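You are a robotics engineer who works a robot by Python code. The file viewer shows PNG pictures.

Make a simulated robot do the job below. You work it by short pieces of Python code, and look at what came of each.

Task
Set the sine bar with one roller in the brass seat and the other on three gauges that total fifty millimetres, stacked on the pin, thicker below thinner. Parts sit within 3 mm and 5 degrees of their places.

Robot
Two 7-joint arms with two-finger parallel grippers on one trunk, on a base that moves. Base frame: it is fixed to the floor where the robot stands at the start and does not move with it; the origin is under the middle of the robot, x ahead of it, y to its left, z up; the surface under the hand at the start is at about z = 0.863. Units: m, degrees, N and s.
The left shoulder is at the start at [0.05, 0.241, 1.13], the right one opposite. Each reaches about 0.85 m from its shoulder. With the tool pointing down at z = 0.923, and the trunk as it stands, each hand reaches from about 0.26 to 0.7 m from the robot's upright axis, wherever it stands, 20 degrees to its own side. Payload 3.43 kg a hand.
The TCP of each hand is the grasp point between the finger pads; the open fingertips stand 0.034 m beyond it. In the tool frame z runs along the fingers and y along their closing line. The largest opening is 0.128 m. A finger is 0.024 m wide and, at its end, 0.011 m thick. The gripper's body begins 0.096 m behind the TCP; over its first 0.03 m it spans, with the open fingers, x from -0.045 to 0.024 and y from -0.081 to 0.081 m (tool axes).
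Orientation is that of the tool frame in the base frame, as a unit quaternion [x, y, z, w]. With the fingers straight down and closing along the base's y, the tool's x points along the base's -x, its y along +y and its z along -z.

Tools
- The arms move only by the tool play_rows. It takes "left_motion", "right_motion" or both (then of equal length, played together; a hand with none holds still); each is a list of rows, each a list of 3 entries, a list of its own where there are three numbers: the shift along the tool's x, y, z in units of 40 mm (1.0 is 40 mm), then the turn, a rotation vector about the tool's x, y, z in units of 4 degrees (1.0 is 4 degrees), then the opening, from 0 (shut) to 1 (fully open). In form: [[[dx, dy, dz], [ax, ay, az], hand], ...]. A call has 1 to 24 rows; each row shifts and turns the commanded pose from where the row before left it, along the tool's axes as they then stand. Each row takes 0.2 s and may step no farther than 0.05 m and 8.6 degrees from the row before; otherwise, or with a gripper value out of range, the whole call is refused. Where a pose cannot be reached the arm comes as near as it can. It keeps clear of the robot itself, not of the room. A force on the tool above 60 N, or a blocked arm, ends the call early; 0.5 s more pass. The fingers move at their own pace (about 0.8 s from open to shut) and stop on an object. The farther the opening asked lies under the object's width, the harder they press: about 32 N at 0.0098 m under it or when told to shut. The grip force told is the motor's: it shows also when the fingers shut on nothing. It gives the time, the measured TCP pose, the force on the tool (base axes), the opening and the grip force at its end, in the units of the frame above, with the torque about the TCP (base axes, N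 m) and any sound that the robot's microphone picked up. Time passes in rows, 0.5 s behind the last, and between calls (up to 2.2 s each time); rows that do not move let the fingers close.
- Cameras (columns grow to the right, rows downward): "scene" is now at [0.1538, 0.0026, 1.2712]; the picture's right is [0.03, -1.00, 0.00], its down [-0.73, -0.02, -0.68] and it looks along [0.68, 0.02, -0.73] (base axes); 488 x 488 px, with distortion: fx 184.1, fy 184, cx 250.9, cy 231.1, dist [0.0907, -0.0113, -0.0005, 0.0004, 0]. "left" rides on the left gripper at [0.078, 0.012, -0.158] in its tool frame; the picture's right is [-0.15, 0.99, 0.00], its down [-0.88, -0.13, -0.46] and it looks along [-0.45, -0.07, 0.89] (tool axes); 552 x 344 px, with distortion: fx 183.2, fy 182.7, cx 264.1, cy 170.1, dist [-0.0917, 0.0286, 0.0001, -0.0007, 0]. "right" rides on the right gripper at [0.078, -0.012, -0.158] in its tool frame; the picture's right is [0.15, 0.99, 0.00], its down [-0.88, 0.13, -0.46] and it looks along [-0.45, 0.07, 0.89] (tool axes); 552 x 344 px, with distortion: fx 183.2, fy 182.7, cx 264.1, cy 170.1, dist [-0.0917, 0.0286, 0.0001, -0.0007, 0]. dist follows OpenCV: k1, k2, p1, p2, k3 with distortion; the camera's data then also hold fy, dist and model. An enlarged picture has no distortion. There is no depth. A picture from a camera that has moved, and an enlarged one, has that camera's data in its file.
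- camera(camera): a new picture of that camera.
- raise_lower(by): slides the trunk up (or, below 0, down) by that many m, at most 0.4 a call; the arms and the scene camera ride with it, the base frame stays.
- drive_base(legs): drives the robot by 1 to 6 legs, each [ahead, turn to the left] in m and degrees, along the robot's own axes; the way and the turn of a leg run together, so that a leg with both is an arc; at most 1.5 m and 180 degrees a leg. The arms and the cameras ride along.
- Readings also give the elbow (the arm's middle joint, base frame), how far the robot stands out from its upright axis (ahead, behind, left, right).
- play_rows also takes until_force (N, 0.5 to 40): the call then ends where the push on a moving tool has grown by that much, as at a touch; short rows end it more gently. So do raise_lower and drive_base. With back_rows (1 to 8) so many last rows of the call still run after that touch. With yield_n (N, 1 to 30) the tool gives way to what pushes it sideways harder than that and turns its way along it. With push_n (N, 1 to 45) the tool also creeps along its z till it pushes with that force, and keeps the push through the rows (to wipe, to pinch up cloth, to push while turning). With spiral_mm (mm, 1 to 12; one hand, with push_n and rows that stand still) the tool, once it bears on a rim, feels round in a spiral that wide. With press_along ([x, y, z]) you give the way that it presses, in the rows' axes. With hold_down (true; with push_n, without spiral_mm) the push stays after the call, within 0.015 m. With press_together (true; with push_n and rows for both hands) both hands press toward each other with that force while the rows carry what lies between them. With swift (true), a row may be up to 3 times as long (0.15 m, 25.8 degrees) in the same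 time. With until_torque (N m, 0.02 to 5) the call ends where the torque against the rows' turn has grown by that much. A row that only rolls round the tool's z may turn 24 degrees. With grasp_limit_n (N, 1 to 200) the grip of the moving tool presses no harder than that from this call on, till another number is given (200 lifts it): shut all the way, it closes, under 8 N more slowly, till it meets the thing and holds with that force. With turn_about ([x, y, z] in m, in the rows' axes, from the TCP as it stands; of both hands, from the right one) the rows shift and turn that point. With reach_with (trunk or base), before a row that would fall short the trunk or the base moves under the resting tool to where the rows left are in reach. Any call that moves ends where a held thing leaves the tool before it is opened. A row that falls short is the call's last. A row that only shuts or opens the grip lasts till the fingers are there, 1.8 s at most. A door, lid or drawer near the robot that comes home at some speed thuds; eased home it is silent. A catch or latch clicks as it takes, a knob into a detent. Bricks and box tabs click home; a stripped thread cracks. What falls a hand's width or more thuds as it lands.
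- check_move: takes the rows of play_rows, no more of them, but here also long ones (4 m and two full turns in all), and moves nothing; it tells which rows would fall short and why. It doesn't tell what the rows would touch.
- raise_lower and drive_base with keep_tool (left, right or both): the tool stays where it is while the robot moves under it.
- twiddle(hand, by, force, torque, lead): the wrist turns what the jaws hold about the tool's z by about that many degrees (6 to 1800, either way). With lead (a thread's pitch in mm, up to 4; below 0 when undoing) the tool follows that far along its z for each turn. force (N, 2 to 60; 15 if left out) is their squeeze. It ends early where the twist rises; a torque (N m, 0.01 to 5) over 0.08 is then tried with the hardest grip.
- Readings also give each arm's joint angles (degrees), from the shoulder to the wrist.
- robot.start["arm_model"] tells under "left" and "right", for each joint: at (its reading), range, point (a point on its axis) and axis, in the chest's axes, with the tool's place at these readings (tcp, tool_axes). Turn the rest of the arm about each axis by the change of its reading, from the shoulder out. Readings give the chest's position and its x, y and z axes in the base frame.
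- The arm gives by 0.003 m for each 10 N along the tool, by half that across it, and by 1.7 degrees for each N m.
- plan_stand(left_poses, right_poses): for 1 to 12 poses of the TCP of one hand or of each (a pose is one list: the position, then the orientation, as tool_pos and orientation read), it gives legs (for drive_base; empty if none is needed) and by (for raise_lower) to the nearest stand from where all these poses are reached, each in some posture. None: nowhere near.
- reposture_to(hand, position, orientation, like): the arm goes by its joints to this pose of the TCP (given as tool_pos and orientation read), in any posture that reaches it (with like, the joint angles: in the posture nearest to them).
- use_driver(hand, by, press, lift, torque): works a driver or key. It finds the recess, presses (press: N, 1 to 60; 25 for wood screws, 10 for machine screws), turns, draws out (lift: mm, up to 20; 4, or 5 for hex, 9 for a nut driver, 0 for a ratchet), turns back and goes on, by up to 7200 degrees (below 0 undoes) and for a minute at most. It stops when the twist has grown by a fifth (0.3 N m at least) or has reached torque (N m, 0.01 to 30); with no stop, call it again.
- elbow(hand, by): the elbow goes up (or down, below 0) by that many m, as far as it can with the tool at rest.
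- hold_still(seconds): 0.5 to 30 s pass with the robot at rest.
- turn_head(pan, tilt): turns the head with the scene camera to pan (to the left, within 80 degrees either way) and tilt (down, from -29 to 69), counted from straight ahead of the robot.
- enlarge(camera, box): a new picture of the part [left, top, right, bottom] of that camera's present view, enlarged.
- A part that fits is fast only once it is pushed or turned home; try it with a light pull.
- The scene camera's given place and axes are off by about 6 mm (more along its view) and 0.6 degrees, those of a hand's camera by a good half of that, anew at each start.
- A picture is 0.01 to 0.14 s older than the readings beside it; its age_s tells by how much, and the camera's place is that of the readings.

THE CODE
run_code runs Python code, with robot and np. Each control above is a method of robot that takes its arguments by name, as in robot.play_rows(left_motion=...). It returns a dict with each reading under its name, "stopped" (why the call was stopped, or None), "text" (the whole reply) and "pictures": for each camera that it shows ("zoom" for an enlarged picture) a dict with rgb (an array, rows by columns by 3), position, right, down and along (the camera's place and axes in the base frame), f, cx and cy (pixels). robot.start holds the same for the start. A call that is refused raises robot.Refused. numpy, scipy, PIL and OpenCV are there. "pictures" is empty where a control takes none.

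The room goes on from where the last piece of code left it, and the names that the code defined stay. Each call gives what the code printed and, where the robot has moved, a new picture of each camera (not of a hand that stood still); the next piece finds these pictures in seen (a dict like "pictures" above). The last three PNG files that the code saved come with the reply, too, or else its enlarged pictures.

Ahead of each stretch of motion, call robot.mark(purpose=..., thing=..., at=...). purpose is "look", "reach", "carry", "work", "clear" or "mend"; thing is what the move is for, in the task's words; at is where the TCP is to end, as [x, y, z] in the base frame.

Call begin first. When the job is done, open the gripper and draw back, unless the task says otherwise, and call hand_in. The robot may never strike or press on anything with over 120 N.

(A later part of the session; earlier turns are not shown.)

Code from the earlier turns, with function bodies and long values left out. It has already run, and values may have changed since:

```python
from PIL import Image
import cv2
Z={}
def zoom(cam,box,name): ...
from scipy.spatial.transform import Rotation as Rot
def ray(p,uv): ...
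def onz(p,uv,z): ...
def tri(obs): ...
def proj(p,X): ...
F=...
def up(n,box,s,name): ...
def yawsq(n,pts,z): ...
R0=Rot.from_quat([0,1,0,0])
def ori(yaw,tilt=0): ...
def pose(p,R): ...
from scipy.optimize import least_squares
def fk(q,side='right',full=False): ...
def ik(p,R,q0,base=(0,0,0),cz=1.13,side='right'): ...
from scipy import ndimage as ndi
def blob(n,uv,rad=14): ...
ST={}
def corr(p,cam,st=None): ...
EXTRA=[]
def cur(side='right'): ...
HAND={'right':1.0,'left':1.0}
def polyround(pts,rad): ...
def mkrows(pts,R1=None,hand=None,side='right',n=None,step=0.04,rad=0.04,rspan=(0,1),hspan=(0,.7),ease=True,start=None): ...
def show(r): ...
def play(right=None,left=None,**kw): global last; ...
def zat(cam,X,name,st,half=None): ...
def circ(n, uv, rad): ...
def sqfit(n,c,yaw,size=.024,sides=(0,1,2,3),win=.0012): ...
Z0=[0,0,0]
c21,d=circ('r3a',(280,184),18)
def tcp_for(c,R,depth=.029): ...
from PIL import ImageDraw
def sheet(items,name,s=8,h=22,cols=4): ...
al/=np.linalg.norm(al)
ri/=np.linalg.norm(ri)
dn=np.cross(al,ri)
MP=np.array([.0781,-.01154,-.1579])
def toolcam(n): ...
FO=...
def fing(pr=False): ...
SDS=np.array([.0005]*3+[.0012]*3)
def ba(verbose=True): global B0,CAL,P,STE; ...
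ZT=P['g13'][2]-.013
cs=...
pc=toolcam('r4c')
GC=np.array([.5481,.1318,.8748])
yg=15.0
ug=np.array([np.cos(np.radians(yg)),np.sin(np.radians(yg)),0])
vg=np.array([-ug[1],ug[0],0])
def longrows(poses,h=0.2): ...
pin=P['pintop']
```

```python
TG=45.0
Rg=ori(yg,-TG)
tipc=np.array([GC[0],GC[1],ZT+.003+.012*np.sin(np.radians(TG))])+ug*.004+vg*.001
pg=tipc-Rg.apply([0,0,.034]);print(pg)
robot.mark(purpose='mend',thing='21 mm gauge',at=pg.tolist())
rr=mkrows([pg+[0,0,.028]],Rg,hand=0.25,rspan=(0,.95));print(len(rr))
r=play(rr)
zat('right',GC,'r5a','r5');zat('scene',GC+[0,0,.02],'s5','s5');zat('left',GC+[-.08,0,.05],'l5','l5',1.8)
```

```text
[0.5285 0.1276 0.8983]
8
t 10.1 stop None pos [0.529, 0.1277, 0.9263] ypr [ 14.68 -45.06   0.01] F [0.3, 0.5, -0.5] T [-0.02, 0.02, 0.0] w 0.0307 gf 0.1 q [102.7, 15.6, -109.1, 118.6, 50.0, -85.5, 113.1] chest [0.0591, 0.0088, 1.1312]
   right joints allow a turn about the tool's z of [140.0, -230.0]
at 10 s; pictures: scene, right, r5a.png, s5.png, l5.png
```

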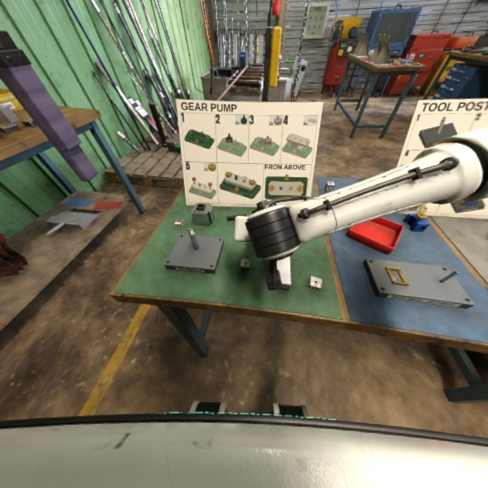

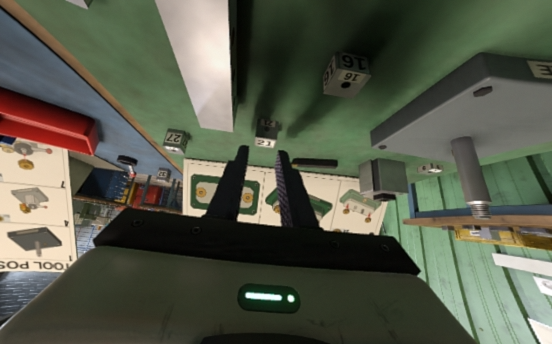

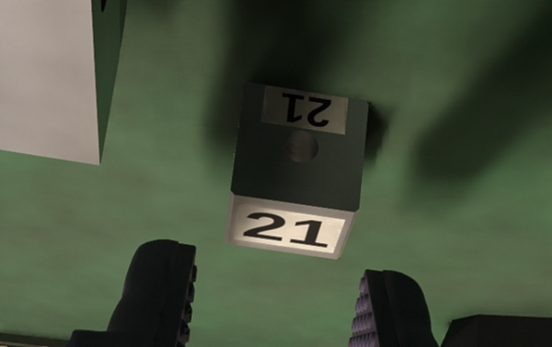

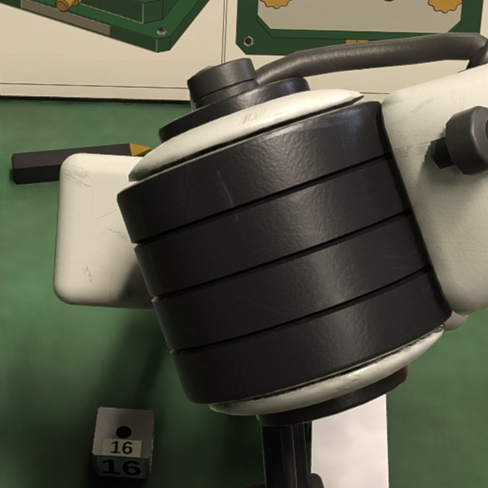

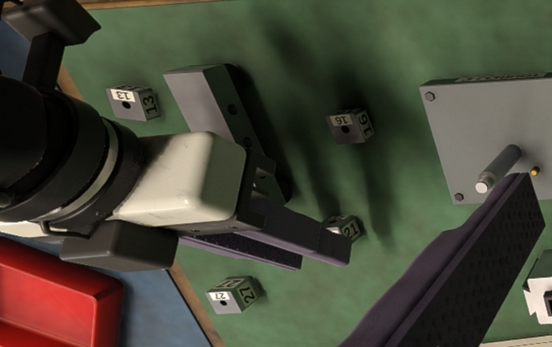

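```python
def worldcam(n,p0,R):
    q=toolcam(n);q['position']=p0+R.apply(q['position'])
    for k in ('right','down','along'):q[k]=R.apply(q[k])
    return q
for nm,pc in [('cmd',worldcam('r5a',pg+[0,0,.028],Rg)),('meas',worldcam('r5a',*cur())),('pic',corr(Z['r5a'],'right'))]:
    o,d=ray(pc,(301,146));X=o+d*((GC-o)@ug-.0105)/(d@ug);print(nm,'hole lateral,height',(X-GC)@vg,X[2]-ZT)
    for uv in [(233,194),(356,211),(226,243),(338,259)]:
        X=onz(pc,uv,ZT+.024);print('   ',round((X-GC)@ug,4),round((X-GC)@vg,4))
    X=onz(pc,(99,164),P['barFL'][2]);print('   bar',(X-GC)@ug,(X-GC)@vg)
```

```text
cmd hole lateral,height 0.0021555177302748875 0.01054740231011353
    -0.0129 -0.0095
    -0.0131 0.0135
    0.0081 -0.0097
    0.0084 0.0134
   bar -0.034078809835103335 -0.03147197416303076
meas hole lateral,height 0.002055792789779131 0.010873385686507642
    -0.0125 -0.0096
    -0.0125 0.0134
    0.0086 -0.0098
    0.009 0.0132
   bar -0.033802021334233774 -0.03139213977795732
pic hole lateral,height 0.0026137133959545137 0.01008122874870021
    -0.0139 -0.009
    -0.014 0.0138
    0.007 -0.0092
    0.0073 0.0137
   bar -0.035063668062810624 -0.030797378600274684
at 10 s; pictures: none, as the robot has not moved
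```

```python
CMD=(pg+[0,0,.028],Rg)
def go(pts,R=None,hand=None,tail=[],pk={},**kw):
    global CMD
    R=CMD[1] if R is None else R
    rows=mkrows(pts,R,hand=hand,start=CMD,**kw)+tail
    r=play(rows,**pk)
    CMD=(np.array(pts[-1],float),R) if r['stopped'] is None else cur()
    return r
pg2=pg+vg*.0013+[0,0,-.0006]
r=go([pg2],n=4,tail=[[Z0,Z0,0.0]],pk=dict(grasp_limit_n=26))
zat('right',GC,'r6a','r6');zat('left',GC,'l6','l6')
```

```text
t 11.9 stop None pos [0.5276, 0.1286, 0.8972] ypr [ 14.82 -44.95  -0.04] F [0.0, -0.2, -1.0] T [-0.01, -0.01, 0.01] w 0.0233 gf 25.2 q [100.3, 14.2, -112.3, 117.6, 46.5, -84.3, 115.7] chest [0.0593, 0.0096, 1.1293]
   right joints allow a turn about the tool's z of [140.0, -180.0]
at 12 s; pictures: scene, right, r6a.png, l6.png
```

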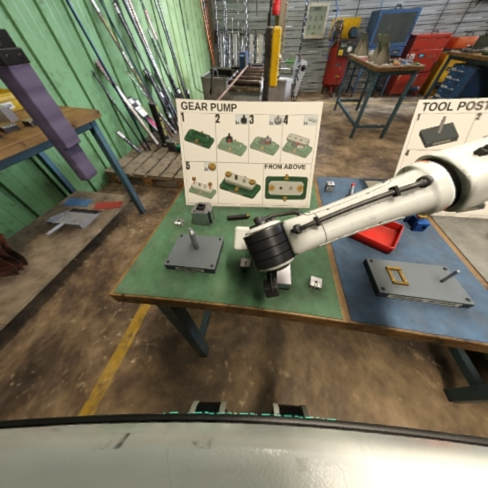

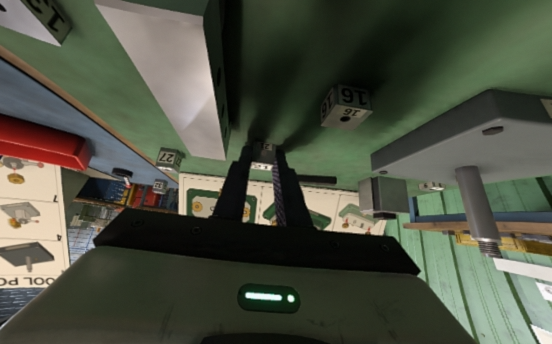

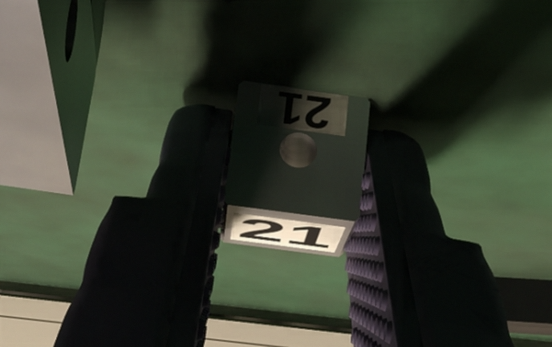

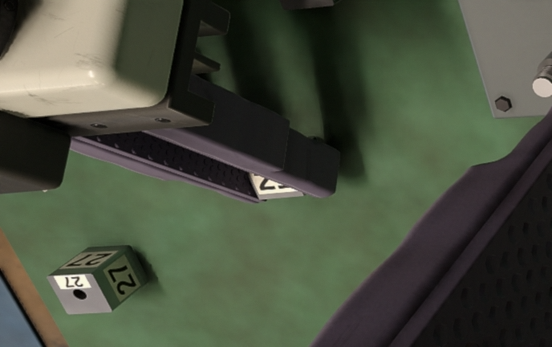

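```python
r=go([pg2+[0,0,.015]],n=2)
def zheld(name,st,box=(218,124,310,182)):
    ST[name]=('right',st);return zoom('right',list(box),name)
zheld('r7a','r7')
def camdir(n,uv): p=Z[n];return np.array([(uv[0]-p['cx'])/p['f'],(uv[1]-p['cy'])/p['f']])
def shift(n0,box,n1):
    a=Z[n0];b=Z[n1];s=a['f']/b['f']
    M=np.array([[s,0,a['cx']-s*b['cx']],[0,s,a['cy']-s*b['cy']]]);w=cv2.warpAffine(b['rgb'],M,(552,347))
    t=a['rgb'][box[1]:box[3],box[0]:box[2]];m=cv2.matchTemplate(w,t,cv2.TM_CCOEFF_NORMED);_,mx,_,l=cv2.minMaxLoc(m);return l[0]-box[0],l[1]-box[1],mx
print(shift('r6a',(235,205,345,245),'r7a'))
```

```text
t 12.7 stop None pos [0.5289, 0.1274, 0.913] ypr [ 14.91 -44.96   0.05] F [0.5, 0.3, -1.9] T [0.02, 0.02, 0.0] w 0.0234 gf 25.0 q [101.8, 15.1, -110.5, 118.2, 48.7, -84.8, 114.2] chest [0.0593, 0.0096, 1.1293]
   right joints allow a turn about the tool's z of [140.0, -210.0]
(0, 0, 0.9970003962516785)
at 13 s; pictures: scene, right, r7a.png
```

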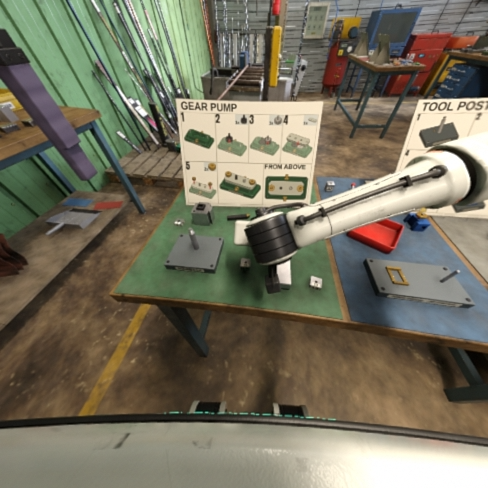

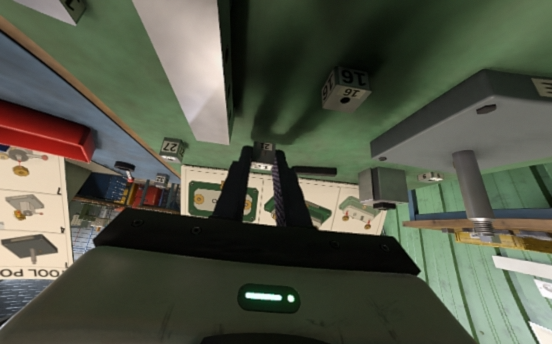

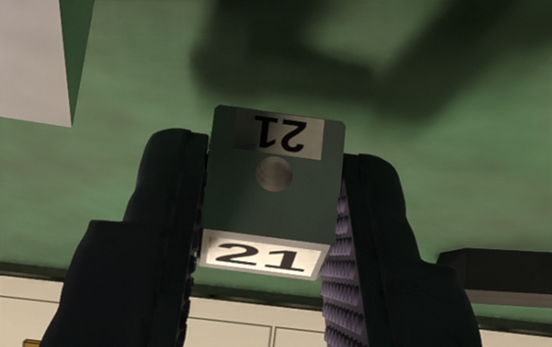

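```python
def projN(p,X):
    d=np.atleast_2d(X)-p['position'];z=d@p['along'];return np.c_[p['cx']+p['f']*(d@p['right'])/z,p['cy']+p['f']*(d@p['down'])/z]
def edgepts(p,A,B,win=4,n=15):
    im=np.log(p['rgb'].astype(float)+15);ts=np.linspace(0,1,n);uv=projN(p,A+(B-A)*ts[:,None]);t=uv[-1]-uv[0];t/=np.linalg.norm(t);nn=np.array([-t[1],t[0]]);ds=np.arange(-win-2,win+2,.1);out=[]
    for q in uv:
        xy=q+ds[:,None]*nn;v=np.array([ndi.map_coordinates(im[...,j],[xy[:,1],xy[:,0]],order=1) for j in range(3)])
        g=np.linalg.norm(ndi.gaussian_filter1d(np.exp(v),7,axis=1,order=1),axis=0);g[np.abs(ds)>win]=0;out.append(xy[np.argmax(g)])
    return np.array(out)
def fitedges(p,edges,t,R,free=(0,1,2),win=6,its=3,prior=None,pts=[]):
    x=np.zeros(6);free=list(free)
    def tf(x,X): return t+x[:3]+(R*Rot.from_rotvec(x[3:])).apply(X)
    for it in range(its):
        E=[edgepts(p,*tf(x,np.array(e)),win=win if it==0 else 2.5) for e in edges]
        def f(y):
            xx=np.zeros(6);xx[free]=y;res=[]
            for e,q in zip(edges,E):
                a,b=projN(p,tf(xx,np.array(e)));d=(b-a)/np.linalg.norm(b-a);res+=list((q-a)@[-d[1],d[0]])
            for X,uv in pts:res+=list(3*(projN(p,tf(xx,np.array(X)))[0]-uv))
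            return np.array(res)
        s=least_squares(f,x[free],loss='soft_l1',f_scale=.4,x_scale=.001);x[free]=s.x
    print('edge res',[round(float(np.median(s.fun[i*15:i*15+15])),2) for i in range(len(edges))],(s.fun[15*len(edges):]/3).round(2))
    return t+x[:3],R*Rot.from_rotvec(x[3:])
def overlay(p,curves,name,s=2):
    im=Image.fromarray(p['rgb']);im=im.resize((im.width*s,im.height*s),Image.BICUBIC);d=ImageDraw.Draw(im)
    for c in curves:
        uv=(projN(p,np.array(c))+.5)*s-.5;d.line([tuple(q) for q in uv],fill='red',width=1)
    im.save(name+'.png')
def ring(c,rad,R=Rot.identity()): a=np.linspace(0,2*np.pi,40);return np.array(c)+R.apply(np.c_[rad*np.cos(a),rad*np.sin(a),0*a])
# gauge frame: origin at the middle of its top face
h=.012;k=.009
Rt=Rot.from_matrix(np.array([Rg.inv().apply([0,0,1]),[0,1,0],Rg.inv().apply(-ug)]).T)
pc=toolcam('r7a');o,d=ray(pc,(274,174));t0=Rg.inv().apply(GC-ug*.0105+[0,0,-.0007]-pg2);print(t0);t0=o+d*((t0-o)@d);print(t0)
E21=[[(-h,-k,0),(-h,k,0)],[(h,-k,0),(h,k,0)],[(-k,h,0),(k,h,0)],[(-k,-h,0),(k,-h,0)],[(h,-k,-.021),(h,k,-.021)]]
t1,R1=fitedges(pc,E21,t0,Rt);print(t1)
t2,R2=fitedges(pc,E21,t0,Rt,free=(0,1,2,4,5));print(t2,np.degrees((Rt.inv()*R2).as_rotvec()))
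overlay(pc,[t1+R1.apply(e) for e in E21]+[ring(t1,.0032,R1)],'u1')
```

```text
[ 0.01   -0.0023  0.0235]
[0.0098 0.0002 0.0232]
edge res [-0.21, 0.67, -0.1, 0.47, -2.43] []
[0.0106 0.0001 0.0214]
edge res [0.41, -0.19, -1.0, 1.11, -0.31] []
[0.0097 0.0002 0.0237] [-0.      3.6882  0.1684]
at 13 s; pictures: u1.png
```

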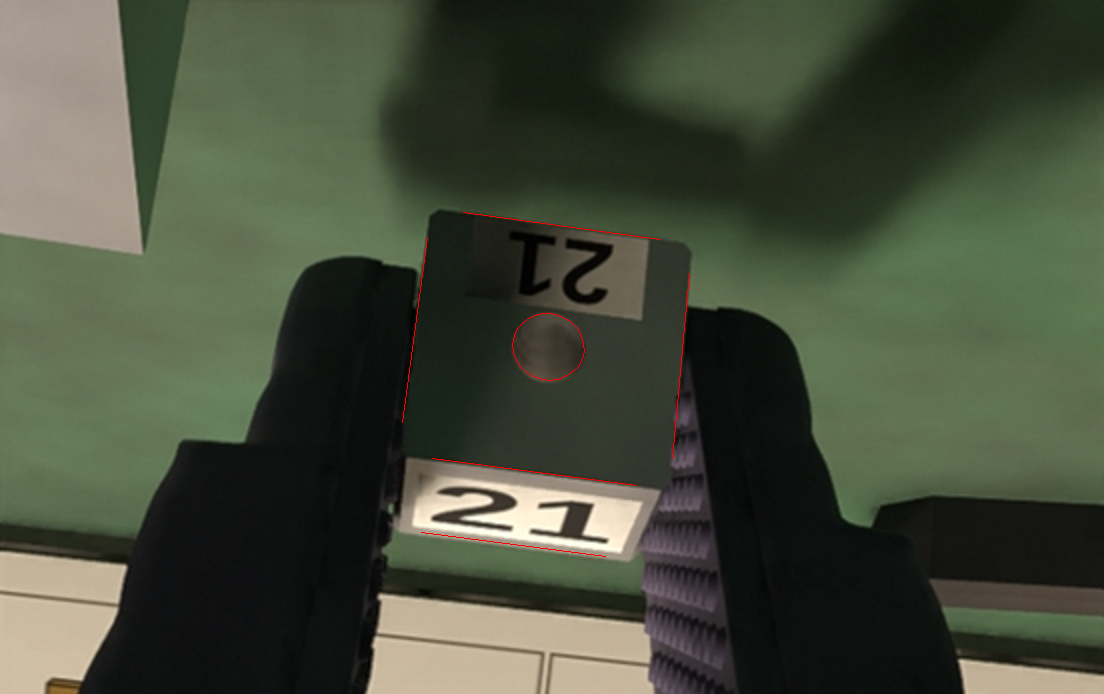

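```python
pc=toolcam('r7a');im=pc['rgb'].astype(float)
def prof(p,X):
    uv=projN(p,X);im=p['rgb'].astype(float);return np.array([ndi.map_coordinates(im[...,j],[uv[:,1],uv[:,0]],order=1) for j in range(3)]).T
zs=np.arange(.002,-.026,-.0005)
v=np.mean([prof(pc,t0+Rt.apply(np.c_[0*zs+.012,0*zs+y,zs])) for y in (-.0085,-.008,.008,.0085)],0)
print([(round(z*1000,1),int(a[0])) for z,a in zip(zs,v)])
xs=np.arange(-.0135,-.0105,.0002)
v=np.mean([prof(pc,t0+Rt.apply(np.c_[xs,0*xs+y,0*xs])) for y in (.0095,.01,.0105)],0)
print([(round(z*1000,1),int(a[1])) for z,a in zip(xs,v)])
```

```text
[(np.float64(2.0), 38), (np.float64(1.5), 38), (np.float64(1.0), 38), (np.float64(0.5), 40), (np.float64(0.0), 69), (np.float64(-0.5), 117), (np.float64(-1.0), 138), (np.float64(-1.5), 137), (np.float64(-2.0), 137), (np.float64(-2.5), 137), (np.float64(-3.0), 137), (np.float64(-3.5), 145), (np.float64(-4.0), 170), (np.float64(-4.5), 190), (np.float64(-5.0), 196), (np.float64(-5.5), 202), (np.float64(-6.0), 207), (np.float64(-6.5), 212), (np.float64(-7.0), 213), (np.float64(-7.5), 206), (np.float64(-8.0), 191), (np.float64(-8.5), 192), (np.float64(-9.0), 213), (np.float64(-9.5), 228), (np.float64(-10.0), 232), (np.float64(-10.5), 234), (np.float64(-11.0), 236), (np.float64(-11.5), 240), (np.float64(-12.0), 244), (np.float64(-12.5), 247), (np.float64(-13.0), 249), (np.float64(-13.5), 251), (np.float64(-14.0), 249), (np.float64(-14.5), 240), (np.float64(-15.0), 208), (np.float64(-15.5), 152), (np.float64(-16.0), 117), (np.float64(-16.5), 133), (np.float64(-17.0), 192), (np.float64(-17.5), 247), (np.float64(-18.0), 254), (np.float64(-18.5), 253), (np.float64(-19.0), 232), (np.float64(-19.5), 191), (np.float64(-20.0), 168), (np.float64(-20.5), 169), (np.float64(-21.0), 162), (np.float64(-21.5), 139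), (np.float64(-22.0), 107), (np.float64(-22.5), 91), (np.float64(-23.0), 88), (np.float64(-23.5), 87), (np.float64(-24.0), 88), (np.float64(-24.5), 88), (np.float64(-25.0), 88), (np.float64(-25.5), 87)]
[(np.float64(-13.5), 80), (np.float64(-13.3), 83), (np.float64(-13.1), 84), (np.float64(-12.9), 84), (np.float64(-12.7), 84), (np.float64(-12.5), 76), (np.float64(-12.3), 62), (np.float64(-12.1), 52), (np.float64(-11.9), 51), (np.float64(-11.7), 52), (np.float64(-11.5), 52), (np.float64(-11.3), 52), (np.float64(-11.1), 53), (np.float64(-10.9), 53), (np.float64(-10.7), 52)]
at 13 s; pictures: none, as the robot has not moved
```

```python
tg=np.array([.0105,.0001,.0215]);YP=12.9
Rp=ori(YP,45);print((Rp*Rt).as_euler('ZYX',degrees=True))
pin=P['pintop'].copy()
ph=pin+[0,0,.021+.015]-Rp.apply(tg);print(ph)
pts=[CMD[0]+[0,-.005,.078],ph]
rows=mkrows(pts,Rp,start=CMD,rspan=(.06,1),rad=.05,n=20)
c=robot.check_move(right_motion=rows)['text'];print(c)
if c.startswith('every'):
    robot.mark(purpose='carry',thing='21 mm gauge',at=(ph-[0,0,.058]).tolist())
    r=go(pts,Rp,rspan=(.06,1),rad=.05,n=20)
    zheld('r8a','r8',(218,134,310,192));print(shift('r7a',(215,230,320,270),'r8a'))
    zat('right',pin+[0,.03,-.04],'r8b','r8',2);zat('scene',pin+[0,0,.005],'s8','s8')
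```

```text
[12.9  0.   0. ]
[ 0.5666 -0.2596  0.9702]
every row is in reach
t 17.2 stop None pos [0.5668, -0.2591, 0.9702] ypr [13.38 45.19  0.47] F [-0.7, 0.6, -1.4] T [0.0, -0.02, -0.03] w 0.0234 gf 25.1 q [116.2, 39.9, -145.1, 60.0, 134.8, -115.4, 9.0] chest [0.0605, 0.0089, 1.1304]
   right joints allow a turn about the tool's z of [160.0, -180.0]
(0, 0, 0.888738751411438)
at 17 s; pictures: scene, right, r8a.png, r8b.png, s8.png
```

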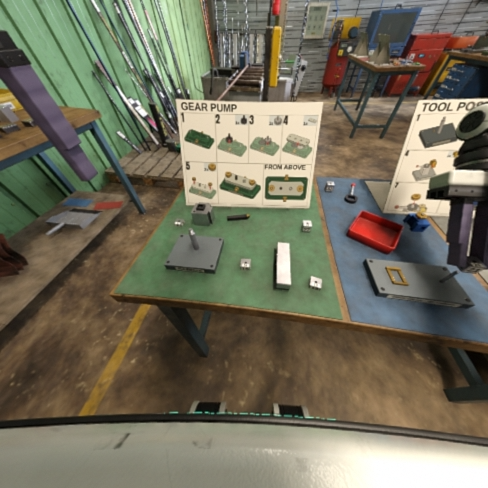

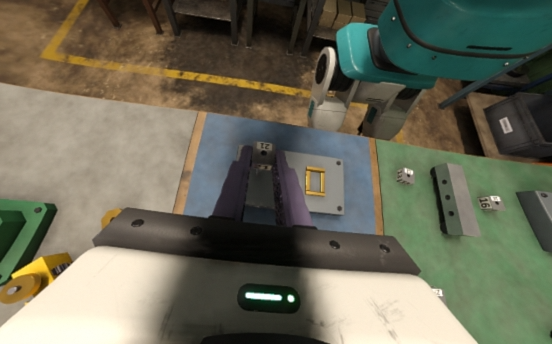

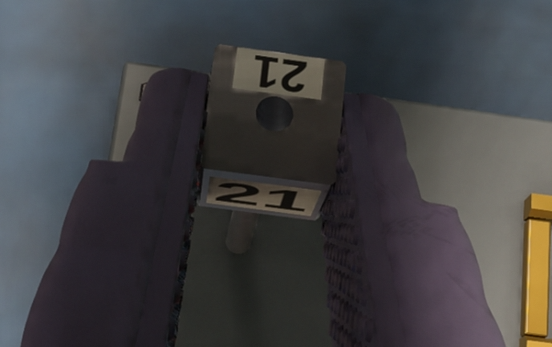

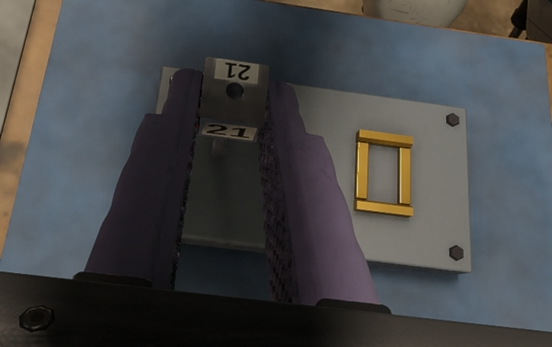

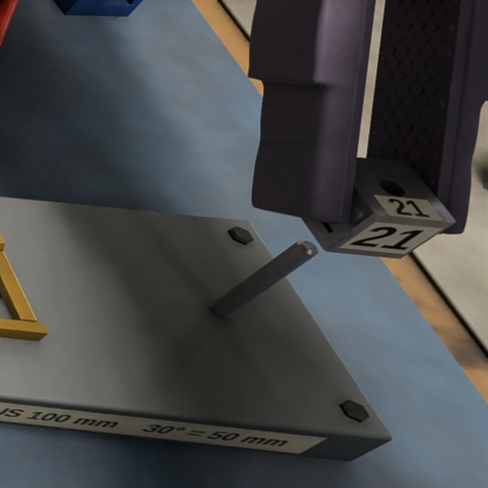

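```python
zat('right',(P['b1']+P['b3'])/2+[.005,-.02,0],'r8c','r8',1.15)
sheet([('r8a',(238.5,241.5)),('r8a',(274,113.5)),('s8',(392,188)),('s8',(307,248)),('s8',(219,311)),('s8',(240,234)),('s8',(355,410)),('s4',(309,247)),('r8c',proj(corr(Z['r8c'],'right'),P['b1'])),('r8c',proj(corr(Z['r8c'],'right'),P['b3'])),('s4',(242,234)),('s4',(357,409.5))],'u1')
up('s8',(280,140,470,290),5,'u2')
```

```text
at 17 s; pictures: r8c.png, u1.png, u2.png
```

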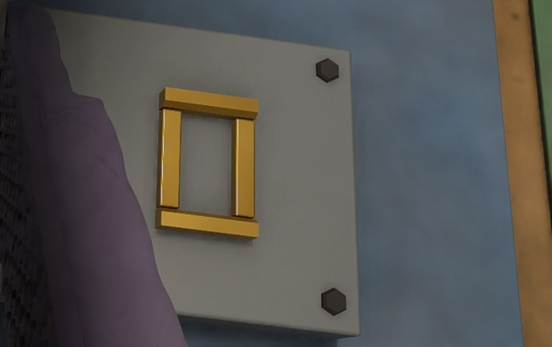

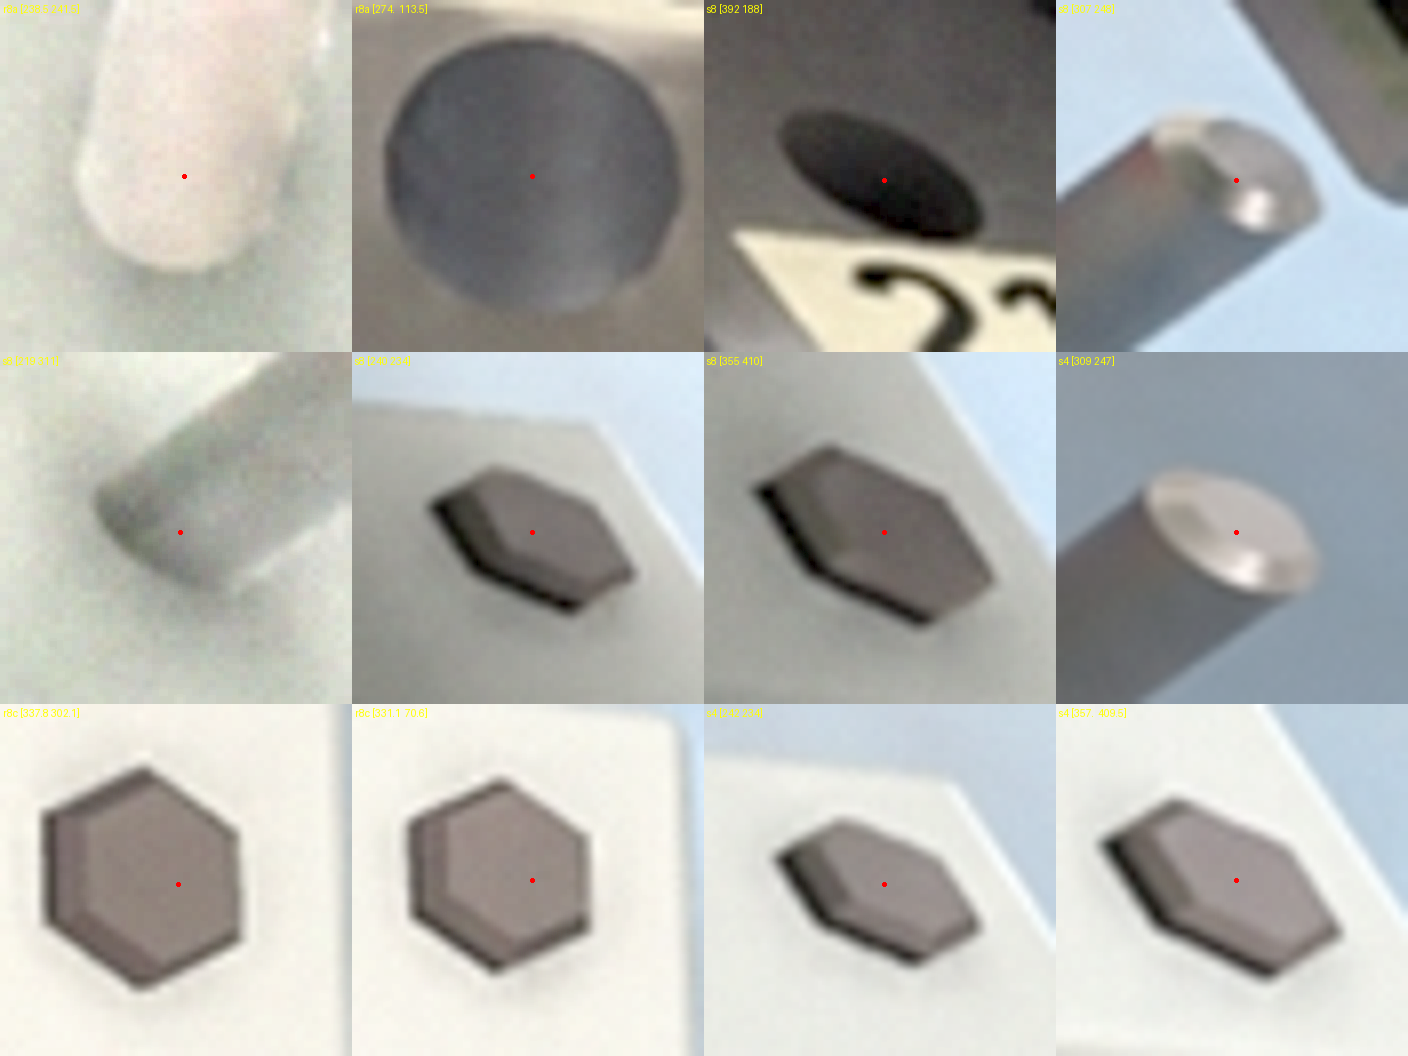

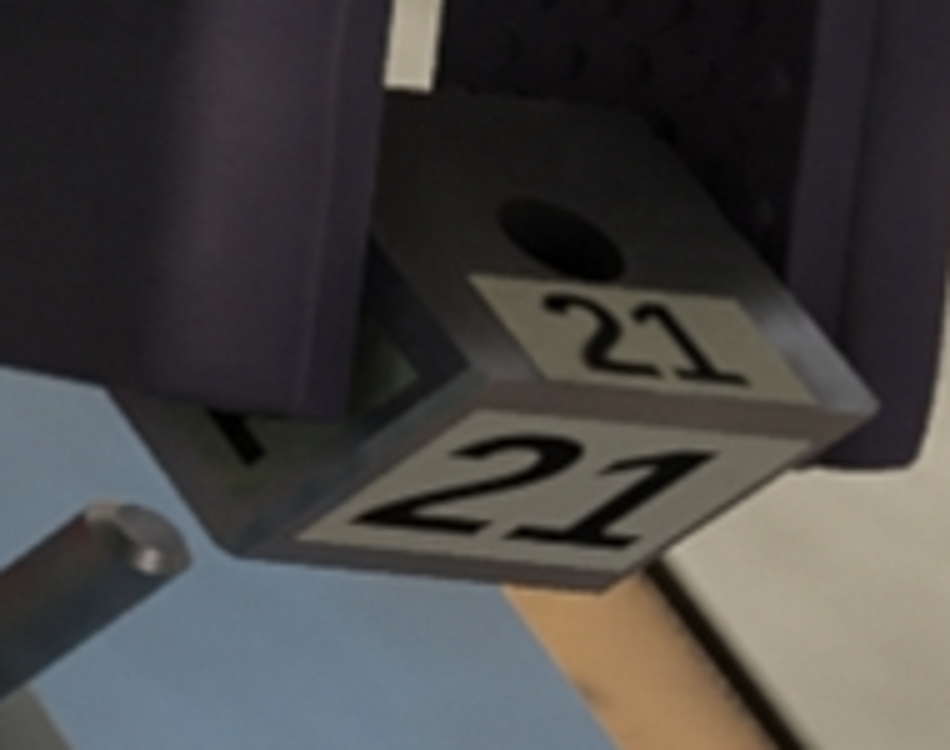

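```python
def seto(k,n,uv):
    F.setdefault(k,[]);F[k]=[o for o in F[k] if o[0]!=n]+[(n,uv)]
seto('b2','s4',(243.7,233.8));seto('b4','s4',(357.7,409.3));seto('pintop','s4',(308.5,247))
seto('b2','s8',(242.3,233.8));seto('b4','s8',(356.5,409.5));seto('pintop','s8',(307,247.2));seto('pinbase','s8',(218.3,311.3))
seto('b1','r8c',(335.3,301.2));seto('b3','r8c',(328.9,69.3));seto('pinbase','r8a',(238.3,241.3))
F['gh21']=[('r8a',(274.1,113.3)),('s8',(391.7,187.4))]
ba()
print('hole - pin',(P['gh21']-P['pintop'])*1000, 'expected',ph+Rp.apply(tg))
ps=corr(Z['s8'],*ST['s8']);pr=corr(Z['r8a'],*ST['r8a']);Rw=Rot.from_euler('z',YP,degrees=True)
print('range',np.linalg.norm(P['gh21']-pr['position']),np.linalg.norm(tg-toolcam('r8a')['position']),STE['r8'])
h=.01205
Es=[[(-h,-k,-.021),(-h,k,-.021)],[(-k,h,-.021),(0,h,-.021)],[(-k,-h,0),(k,-h,0)],[(-h,-k,0),(-h,k,0)],[(h,-k,0),(h,.003,0)]]
t2,R2=fitedges(ps,Es,P['gh21'],Rw,free=(3,4,5),win=2.5);print(R2.as_euler('ZYX',degrees=True))
overlay(ps,[P['gh21']+Rw.apply(e) for e in Es]+[ring(P['gh21'],.0033),ring(P['pintop'],.003),ring(P['pinbase'],.003)],'u1',3)
```

```text
res barNL h [-0.9  1.8]
cost 48.21758984673747 323 B0 [ 0.      0.0002 -0.    ]
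scene [ 0.0015  0.0053 -0.0048  0.0047  0.0071 -0.0023] [0.0007 0.0011 0.0007 0.0021 0.0014 0.0012]
right [ 0.002  -0.0024 -0.0023  0.0014  0.0001  0.0022] [0.0003 0.0004 0.0004 0.0018 0.0012 0.0009]
left [ 0.0025 -0.0015 -0.0087  0.0033  0.0013  0.0047] [0.0011 0.0013 0.001  0.0026 0.0021 0.0016]
g13 [ 0.4512 -0.0176  0.8755] [0.0003 0.0003 0.0007]
g16 [0.4424 0.1538 0.8785] [0.0003 0.0003 0.0007]
g21 [0.5492 0.2014 0.8835] [0.0004 0.0004 0.0007]
pintop [ 0.5445 -0.2652  0.926 ] [0.0005 0.0005 0.0007]
pinbase [ 0.5444 -0.2651  0.8821] [0.0005 0.0005 0.0008]
b1 [ 0.5512 -0.1341  0.8839] [0.0004 0.0004 0.0007]
b2 [ 0.585  -0.282   0.8838] [0.0006 0.0006 0.0007]
b3 [ 0.481  -0.1503  0.8839] [0.0004 0.0004 0.0007]
barNL [0.4063 0.066  0.896 ] [0.0004 0.0003 0.0007]
barNR [0.4134 0.0366 0.8961] [0.0004 0.0003 0.0007]
barFL [0.5208 0.0923 0.8958] [0.0004 0.0003 0.0007]
barFR [0.5275 0.0627 0.8962] [0.0004 0.0003 0.0007]
b4 [ 0.5147 -0.2981  0.884 ] [0.0005 0.0006 0.0007]
g21b [0.5502 0.2015 0.8822] [0.0009 0.0005 0.0014]
gh21 [ 0.5438 -0.2648  0.9622] [0.0004 0.0005 0.0006]
hole - pin [-0.704   0.3792 36.1993] expected [ 0.5446 -0.2646  0.9624]
range 0.193676011647315 0.1940709854607876 [ 0.0002  0.0002  0.0001 -0.0001  0.0001 -0.0002]
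edge res [0.11, -0.21, 0.07, 0.79, 0.1] []
[12.9811  0.7448  0.6745]
at 17 s; pictures: u1.png
```

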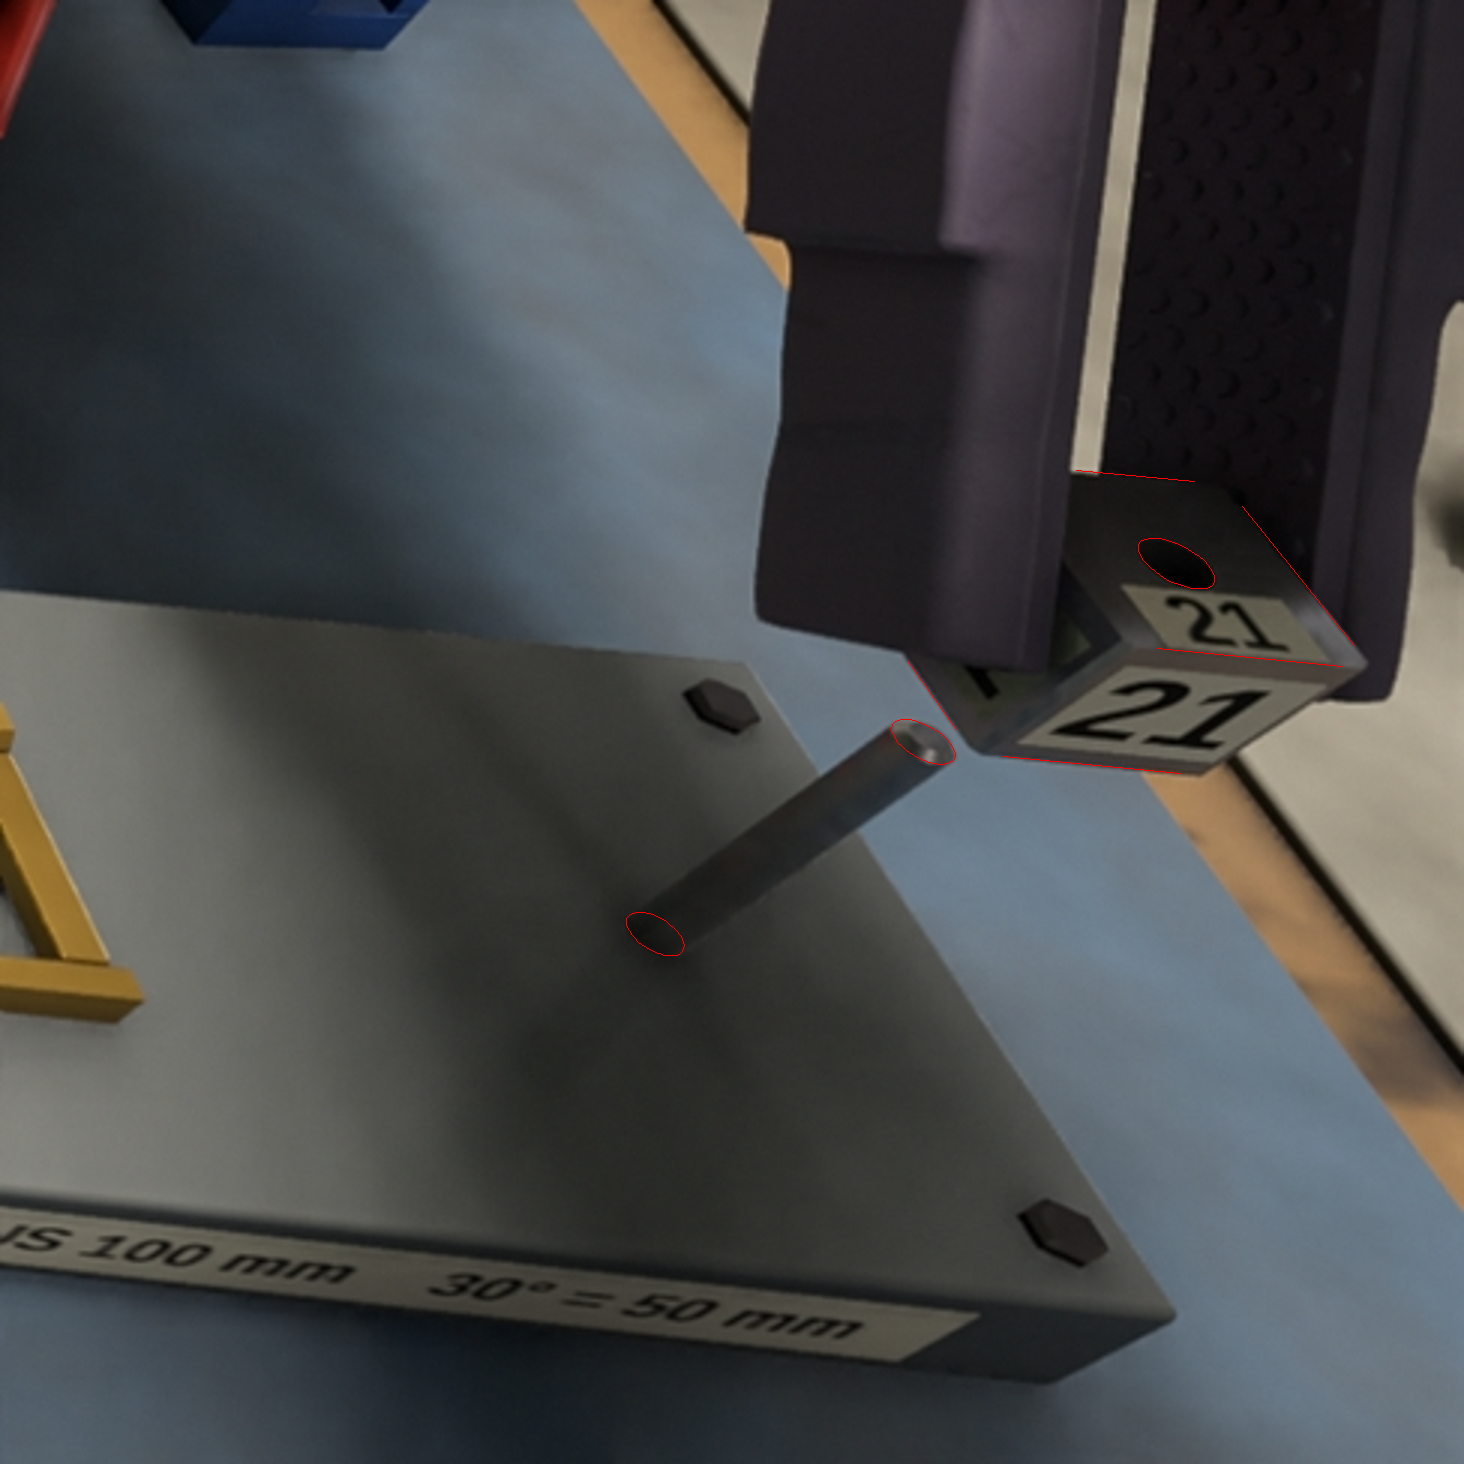

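```python
a=CMD[0]+[.0007,-.0005,-.008]
b=a+[0,0,-.0463]
r=go([a,b],rad=.002,n=7,ease=False,pk=dict(until_force=5))
print(b)
zheld('r9a','r9',(218,134,310,192));print(shift('r8a',(215,55,335,215),'r9a'));zat('scene',pin+[0,0,-.015],'s9','s9')
```

```text
t 19.6 stop None pos [0.568, -0.2611, 0.9163] ypr [13.41 45.21  0.23] F [0.5, -0.1, 3.2] T [-0.07, 0.08, -0.01] w 0.0234 gf 24.8 q [105.2, 43.2, -133.1, 58.7, 126.8, -113.7, 11.3] chest [0.0604, 0.009, 1.1304]
   right joints allow a turn about the tool's z of [160.0, -180.0]
[ 0.5673 -0.2601  0.9159]
(0, 0, 0.6796846985816956)
at 20 s; pictures: scene, right, r9a.png, s9.png
```

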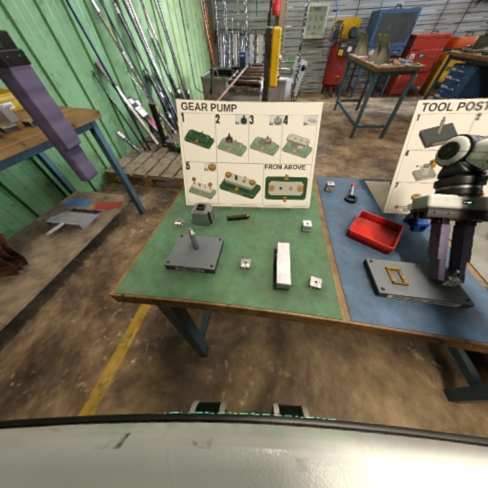

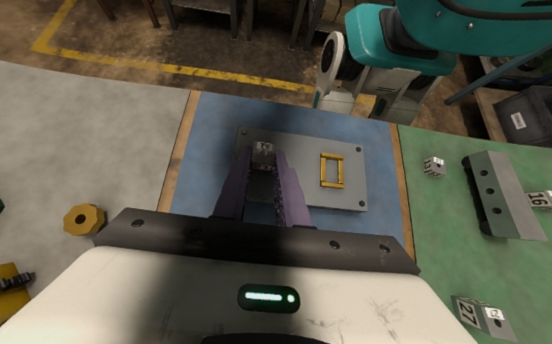

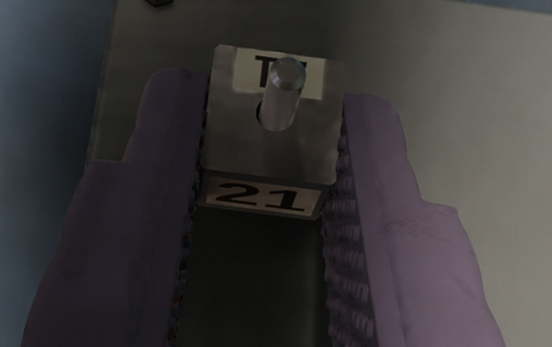

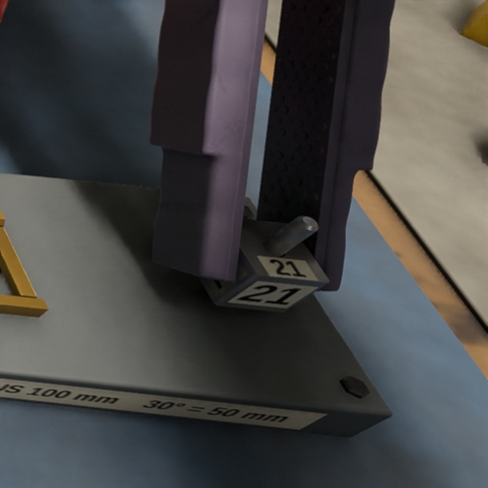

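```python
PINCMD=b+Rp.apply(tg);print(PINCMD)
up1=b+[-.004,-.001,.06]
robot.mark(purpose='clear',thing='21 mm gauge',at=up1.tolist())
Ru=ori(YP,36)
HAND['right']=0.38
rows=[[Z0,Z0,0.38]]+mkrows([up1],Ru,start=CMD,n=3)
r=play(rows);CMD=(up1,Ru)
zat('scene',pin+[0,0,-.015],'s10','s10');zat('right',pin+[0,0,-.015],'r10','r10')
if r['stopped'] is None:
    g=P['g16'];robot.mark(purpose='reach',thing='16 mm gauge',at=[g[0],g[1],.8985])
    r=go([[g[0]+.02,g[1]-.08,.985],[g[0],g[1],.945]],ori(15.4),rad=.06,step=.045,rspan=(0,.85))
    zat('right',g,'r11a','r11')
```

```text
[ 0.5453 -0.2651  0.9081]
t 21.3 stop None pos [0.5641, -0.2612, 0.9743] ypr [12.86 35.9  -0.18] F [-0.5, -0.4, 0.6] T [-0.05, 0.02, -0.01] w 0.0484 gf 0.0 q [117.9, 50.9, -130.5, 71.7, 123.5, -113.2, 19.0] chest [0.0605, 0.009, 1.1304]
   right joints allow a turn about the tool's z of [150.0, -190.0]
t 24.4 stop None pos [0.4421, 0.154, 0.9433] ypr [15.51  0.23  0.03] F [0.5, 0.4, 0.0] T [-0.04, -0.01, -0.01] w 0.0484 gf 0.0 q [120.6, 5.0, -116.0, 93.4, 121.8, -68.5, 77.7] chest [0.0604, 0.0089, 1.1308]
   right joints allow a turn about the tool's z of [120.0, -250.0]
at 24 s; pictures: scene, right, s10.png, r10.png, r11a.png
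```

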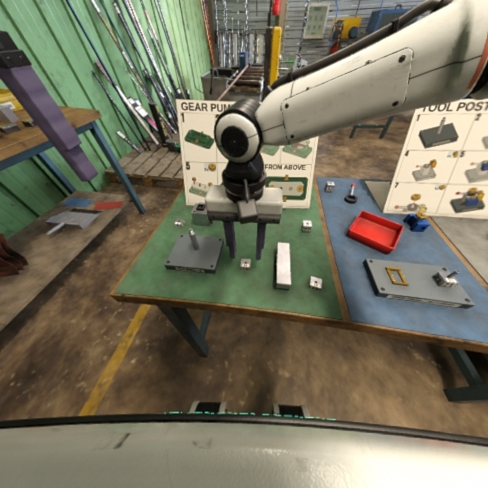

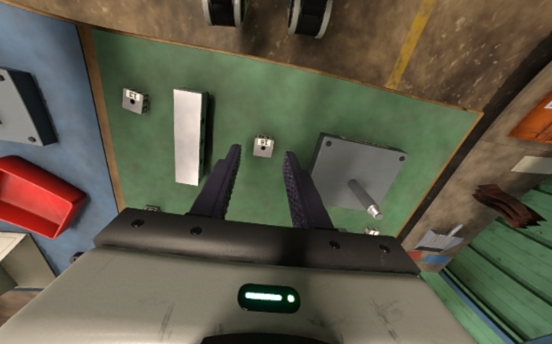

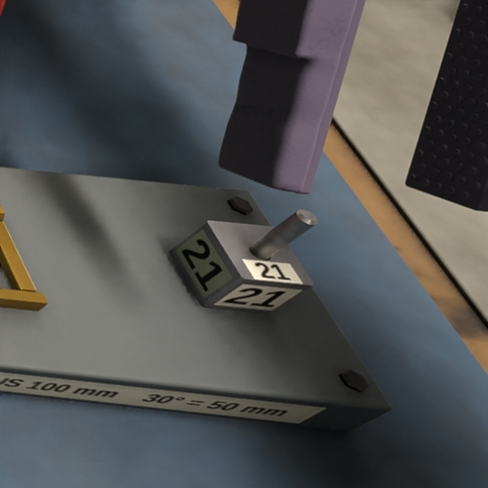

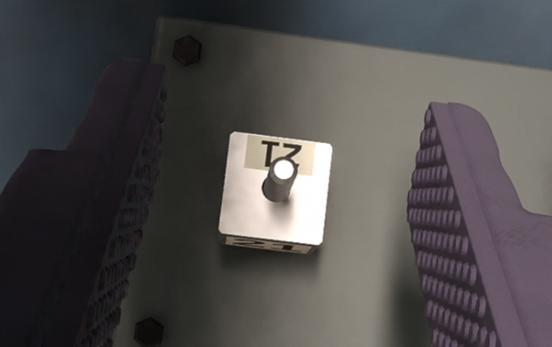

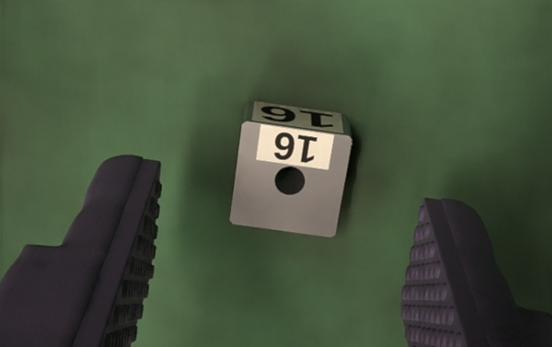

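```python
c,d=circ('r11a',(289.5,180.5),15);print(c,d);seto('g16','r11a',c)
seto('pintop','r10',(283.5,169.5));seto('b4','r10',(186.5,49));seto('b2','r10',(148,331))
ba(False);print(P['g16'],P['pintop'],STE['r11'])
pw=corr(Z['r11a'],*ST['r11a']);pt=toolcam('r11a')
def totool(n,X):
    pw=corr(Z[n],*ST[n]);pt=toolcam(n);d=np.array(X)-pw['position'];return pt['position']+sum((d@pw[k])*pt[k] for k in ('right','down','along'))
t=totool('r11a',P['g16']);print(t)
Etop=[[(-h,-k,0),(-h,k,0)],[(h,-k,0),(h,k,0)],[(-k,h,0),(k,h,0)],[(-k,-h,0),(k,-h,0)]]
t2,R2=fitedges(pt,Etop,t,R0,free=(0,1,2,5),win=3);print(t2,np.degrees((R0.inv()*R2).as_rotvec()))
t2,R2=fitedges(corr(Z['r10'],*ST['r10']),Etop,P['pinbase']+[0,0,.021],Rw,free=(0,1,5),win=5);print('21 on pin',t2,R2.as_euler('ZYX',degrees=True))
```

```text
(np.float64(289.44329833984375), np.float64(180.3479461669922)) (27.137657165527344, 29.286836624145508)
[0.4424 0.1543 0.8782] [ 0.5446 -0.265   0.9258] [-0.0012 -0.0003 -0.      0.0004 -0.0016 -0.0002]
[0.     0.0009 0.0653]
edge res [0.1, -0.1, -0.11, 0.1] []
[-0.0006  0.001   0.0668] [ 0.      0.     -0.1208]
edge res [-0.19, 0.11, -0.01, 0.01] []
21 on pin [ 0.5446 -0.2652  0.9027] [13.1316  0.      0.    ]
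at 24 s; pictures: none, as the robot has not moved
```

```python
pg=CMD[0]+CMD[1].apply([-.0002,.0009,.0455])
r=go([pg],n=4,tail=[[Z0,Z0,0.0]])
zheld('r12a','r12')
```

```text
t 26.8 stop None pos [0.4427, 0.1546, 0.8999] ypr [15.51  0.    0.  ] F [0.1, 0.9, 0.1] T [-0.03, 0.0, -0.03] w 0.0237 gf 25.1 q [117.0, 3.3, -119.8, 94.4, 118.0, -63.0, 79.7] chest [0.0604, 0.0089, 1.1308]
   right joints allow a turn about the tool's z of [110.0, -250.0]
at 27 s; pictures: scene, right, r12a.png
```

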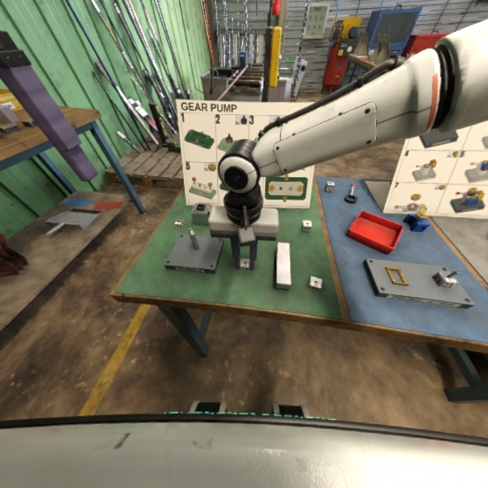

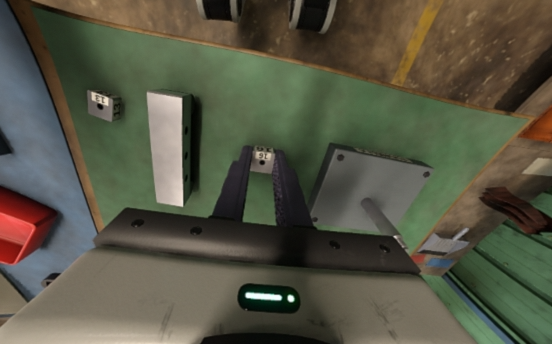

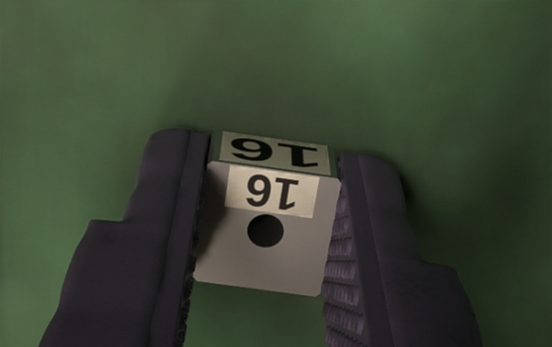

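```python
c16,d=circ('r12a',(265,230.5),18);print(c16,d)
pt=toolcam('r12a');tg=onz(pt,c16,.0208);print(tg)
print(fitedges(pt,Etop[:2],tg,R0,free=(0,2,5),win=3)[0])
pin=P['pintop'].copy();Rp=ori(13.0)
ph=pin+[0,0,.016+.018]-Rp.apply(tg);print(ph)
robot.mark(purpose='carry',thing='16 mm gauge',at=(ph-[0,0,.041]).tolist())
r=go([CMD[0]+[0,0,.08],ph],Rp,rad=.04,step=.04)
zheld('r13a','r13',(218,118,310,176));print(shift('r12a',(220,135,325,290),'r13a'))
zat('right',pin+[0,.05,-.04],'r13b','r13',1.7);zat('scene',pin+[0,0,.005],'s13','s13')
```

```text
(np.float64(265.0958557128906), np.float64(230.37249755859375)) (32.048011779785156, 35.63726806640625)
[-0.0004  0.      0.0208]
edge res [0.01, 0.01] []
[-0.0005  0.      0.0208]
[ 0.5442 -0.2652  0.9806]
t 30.7 stop None pos [0.5439, -0.2651, 0.9784] ypr [12.97  0.    0.  ] F [0.5, 0.5, -0.6] T [-0.02, 0.02, 0.02] w 0.0237 gf 25.2 q [134.2, 79.9, -122.7, 111.3, 100.6, -97.6, 35.3] chest [0.0604, 0.0089, 1.1304]
   right joints allow a turn about the tool's z of [130.0, -200.0]
(0, 0, 0.6065090298652649)
at 31 s; pictures: scene, right, r13a.png, r13b.png, s13.png
```

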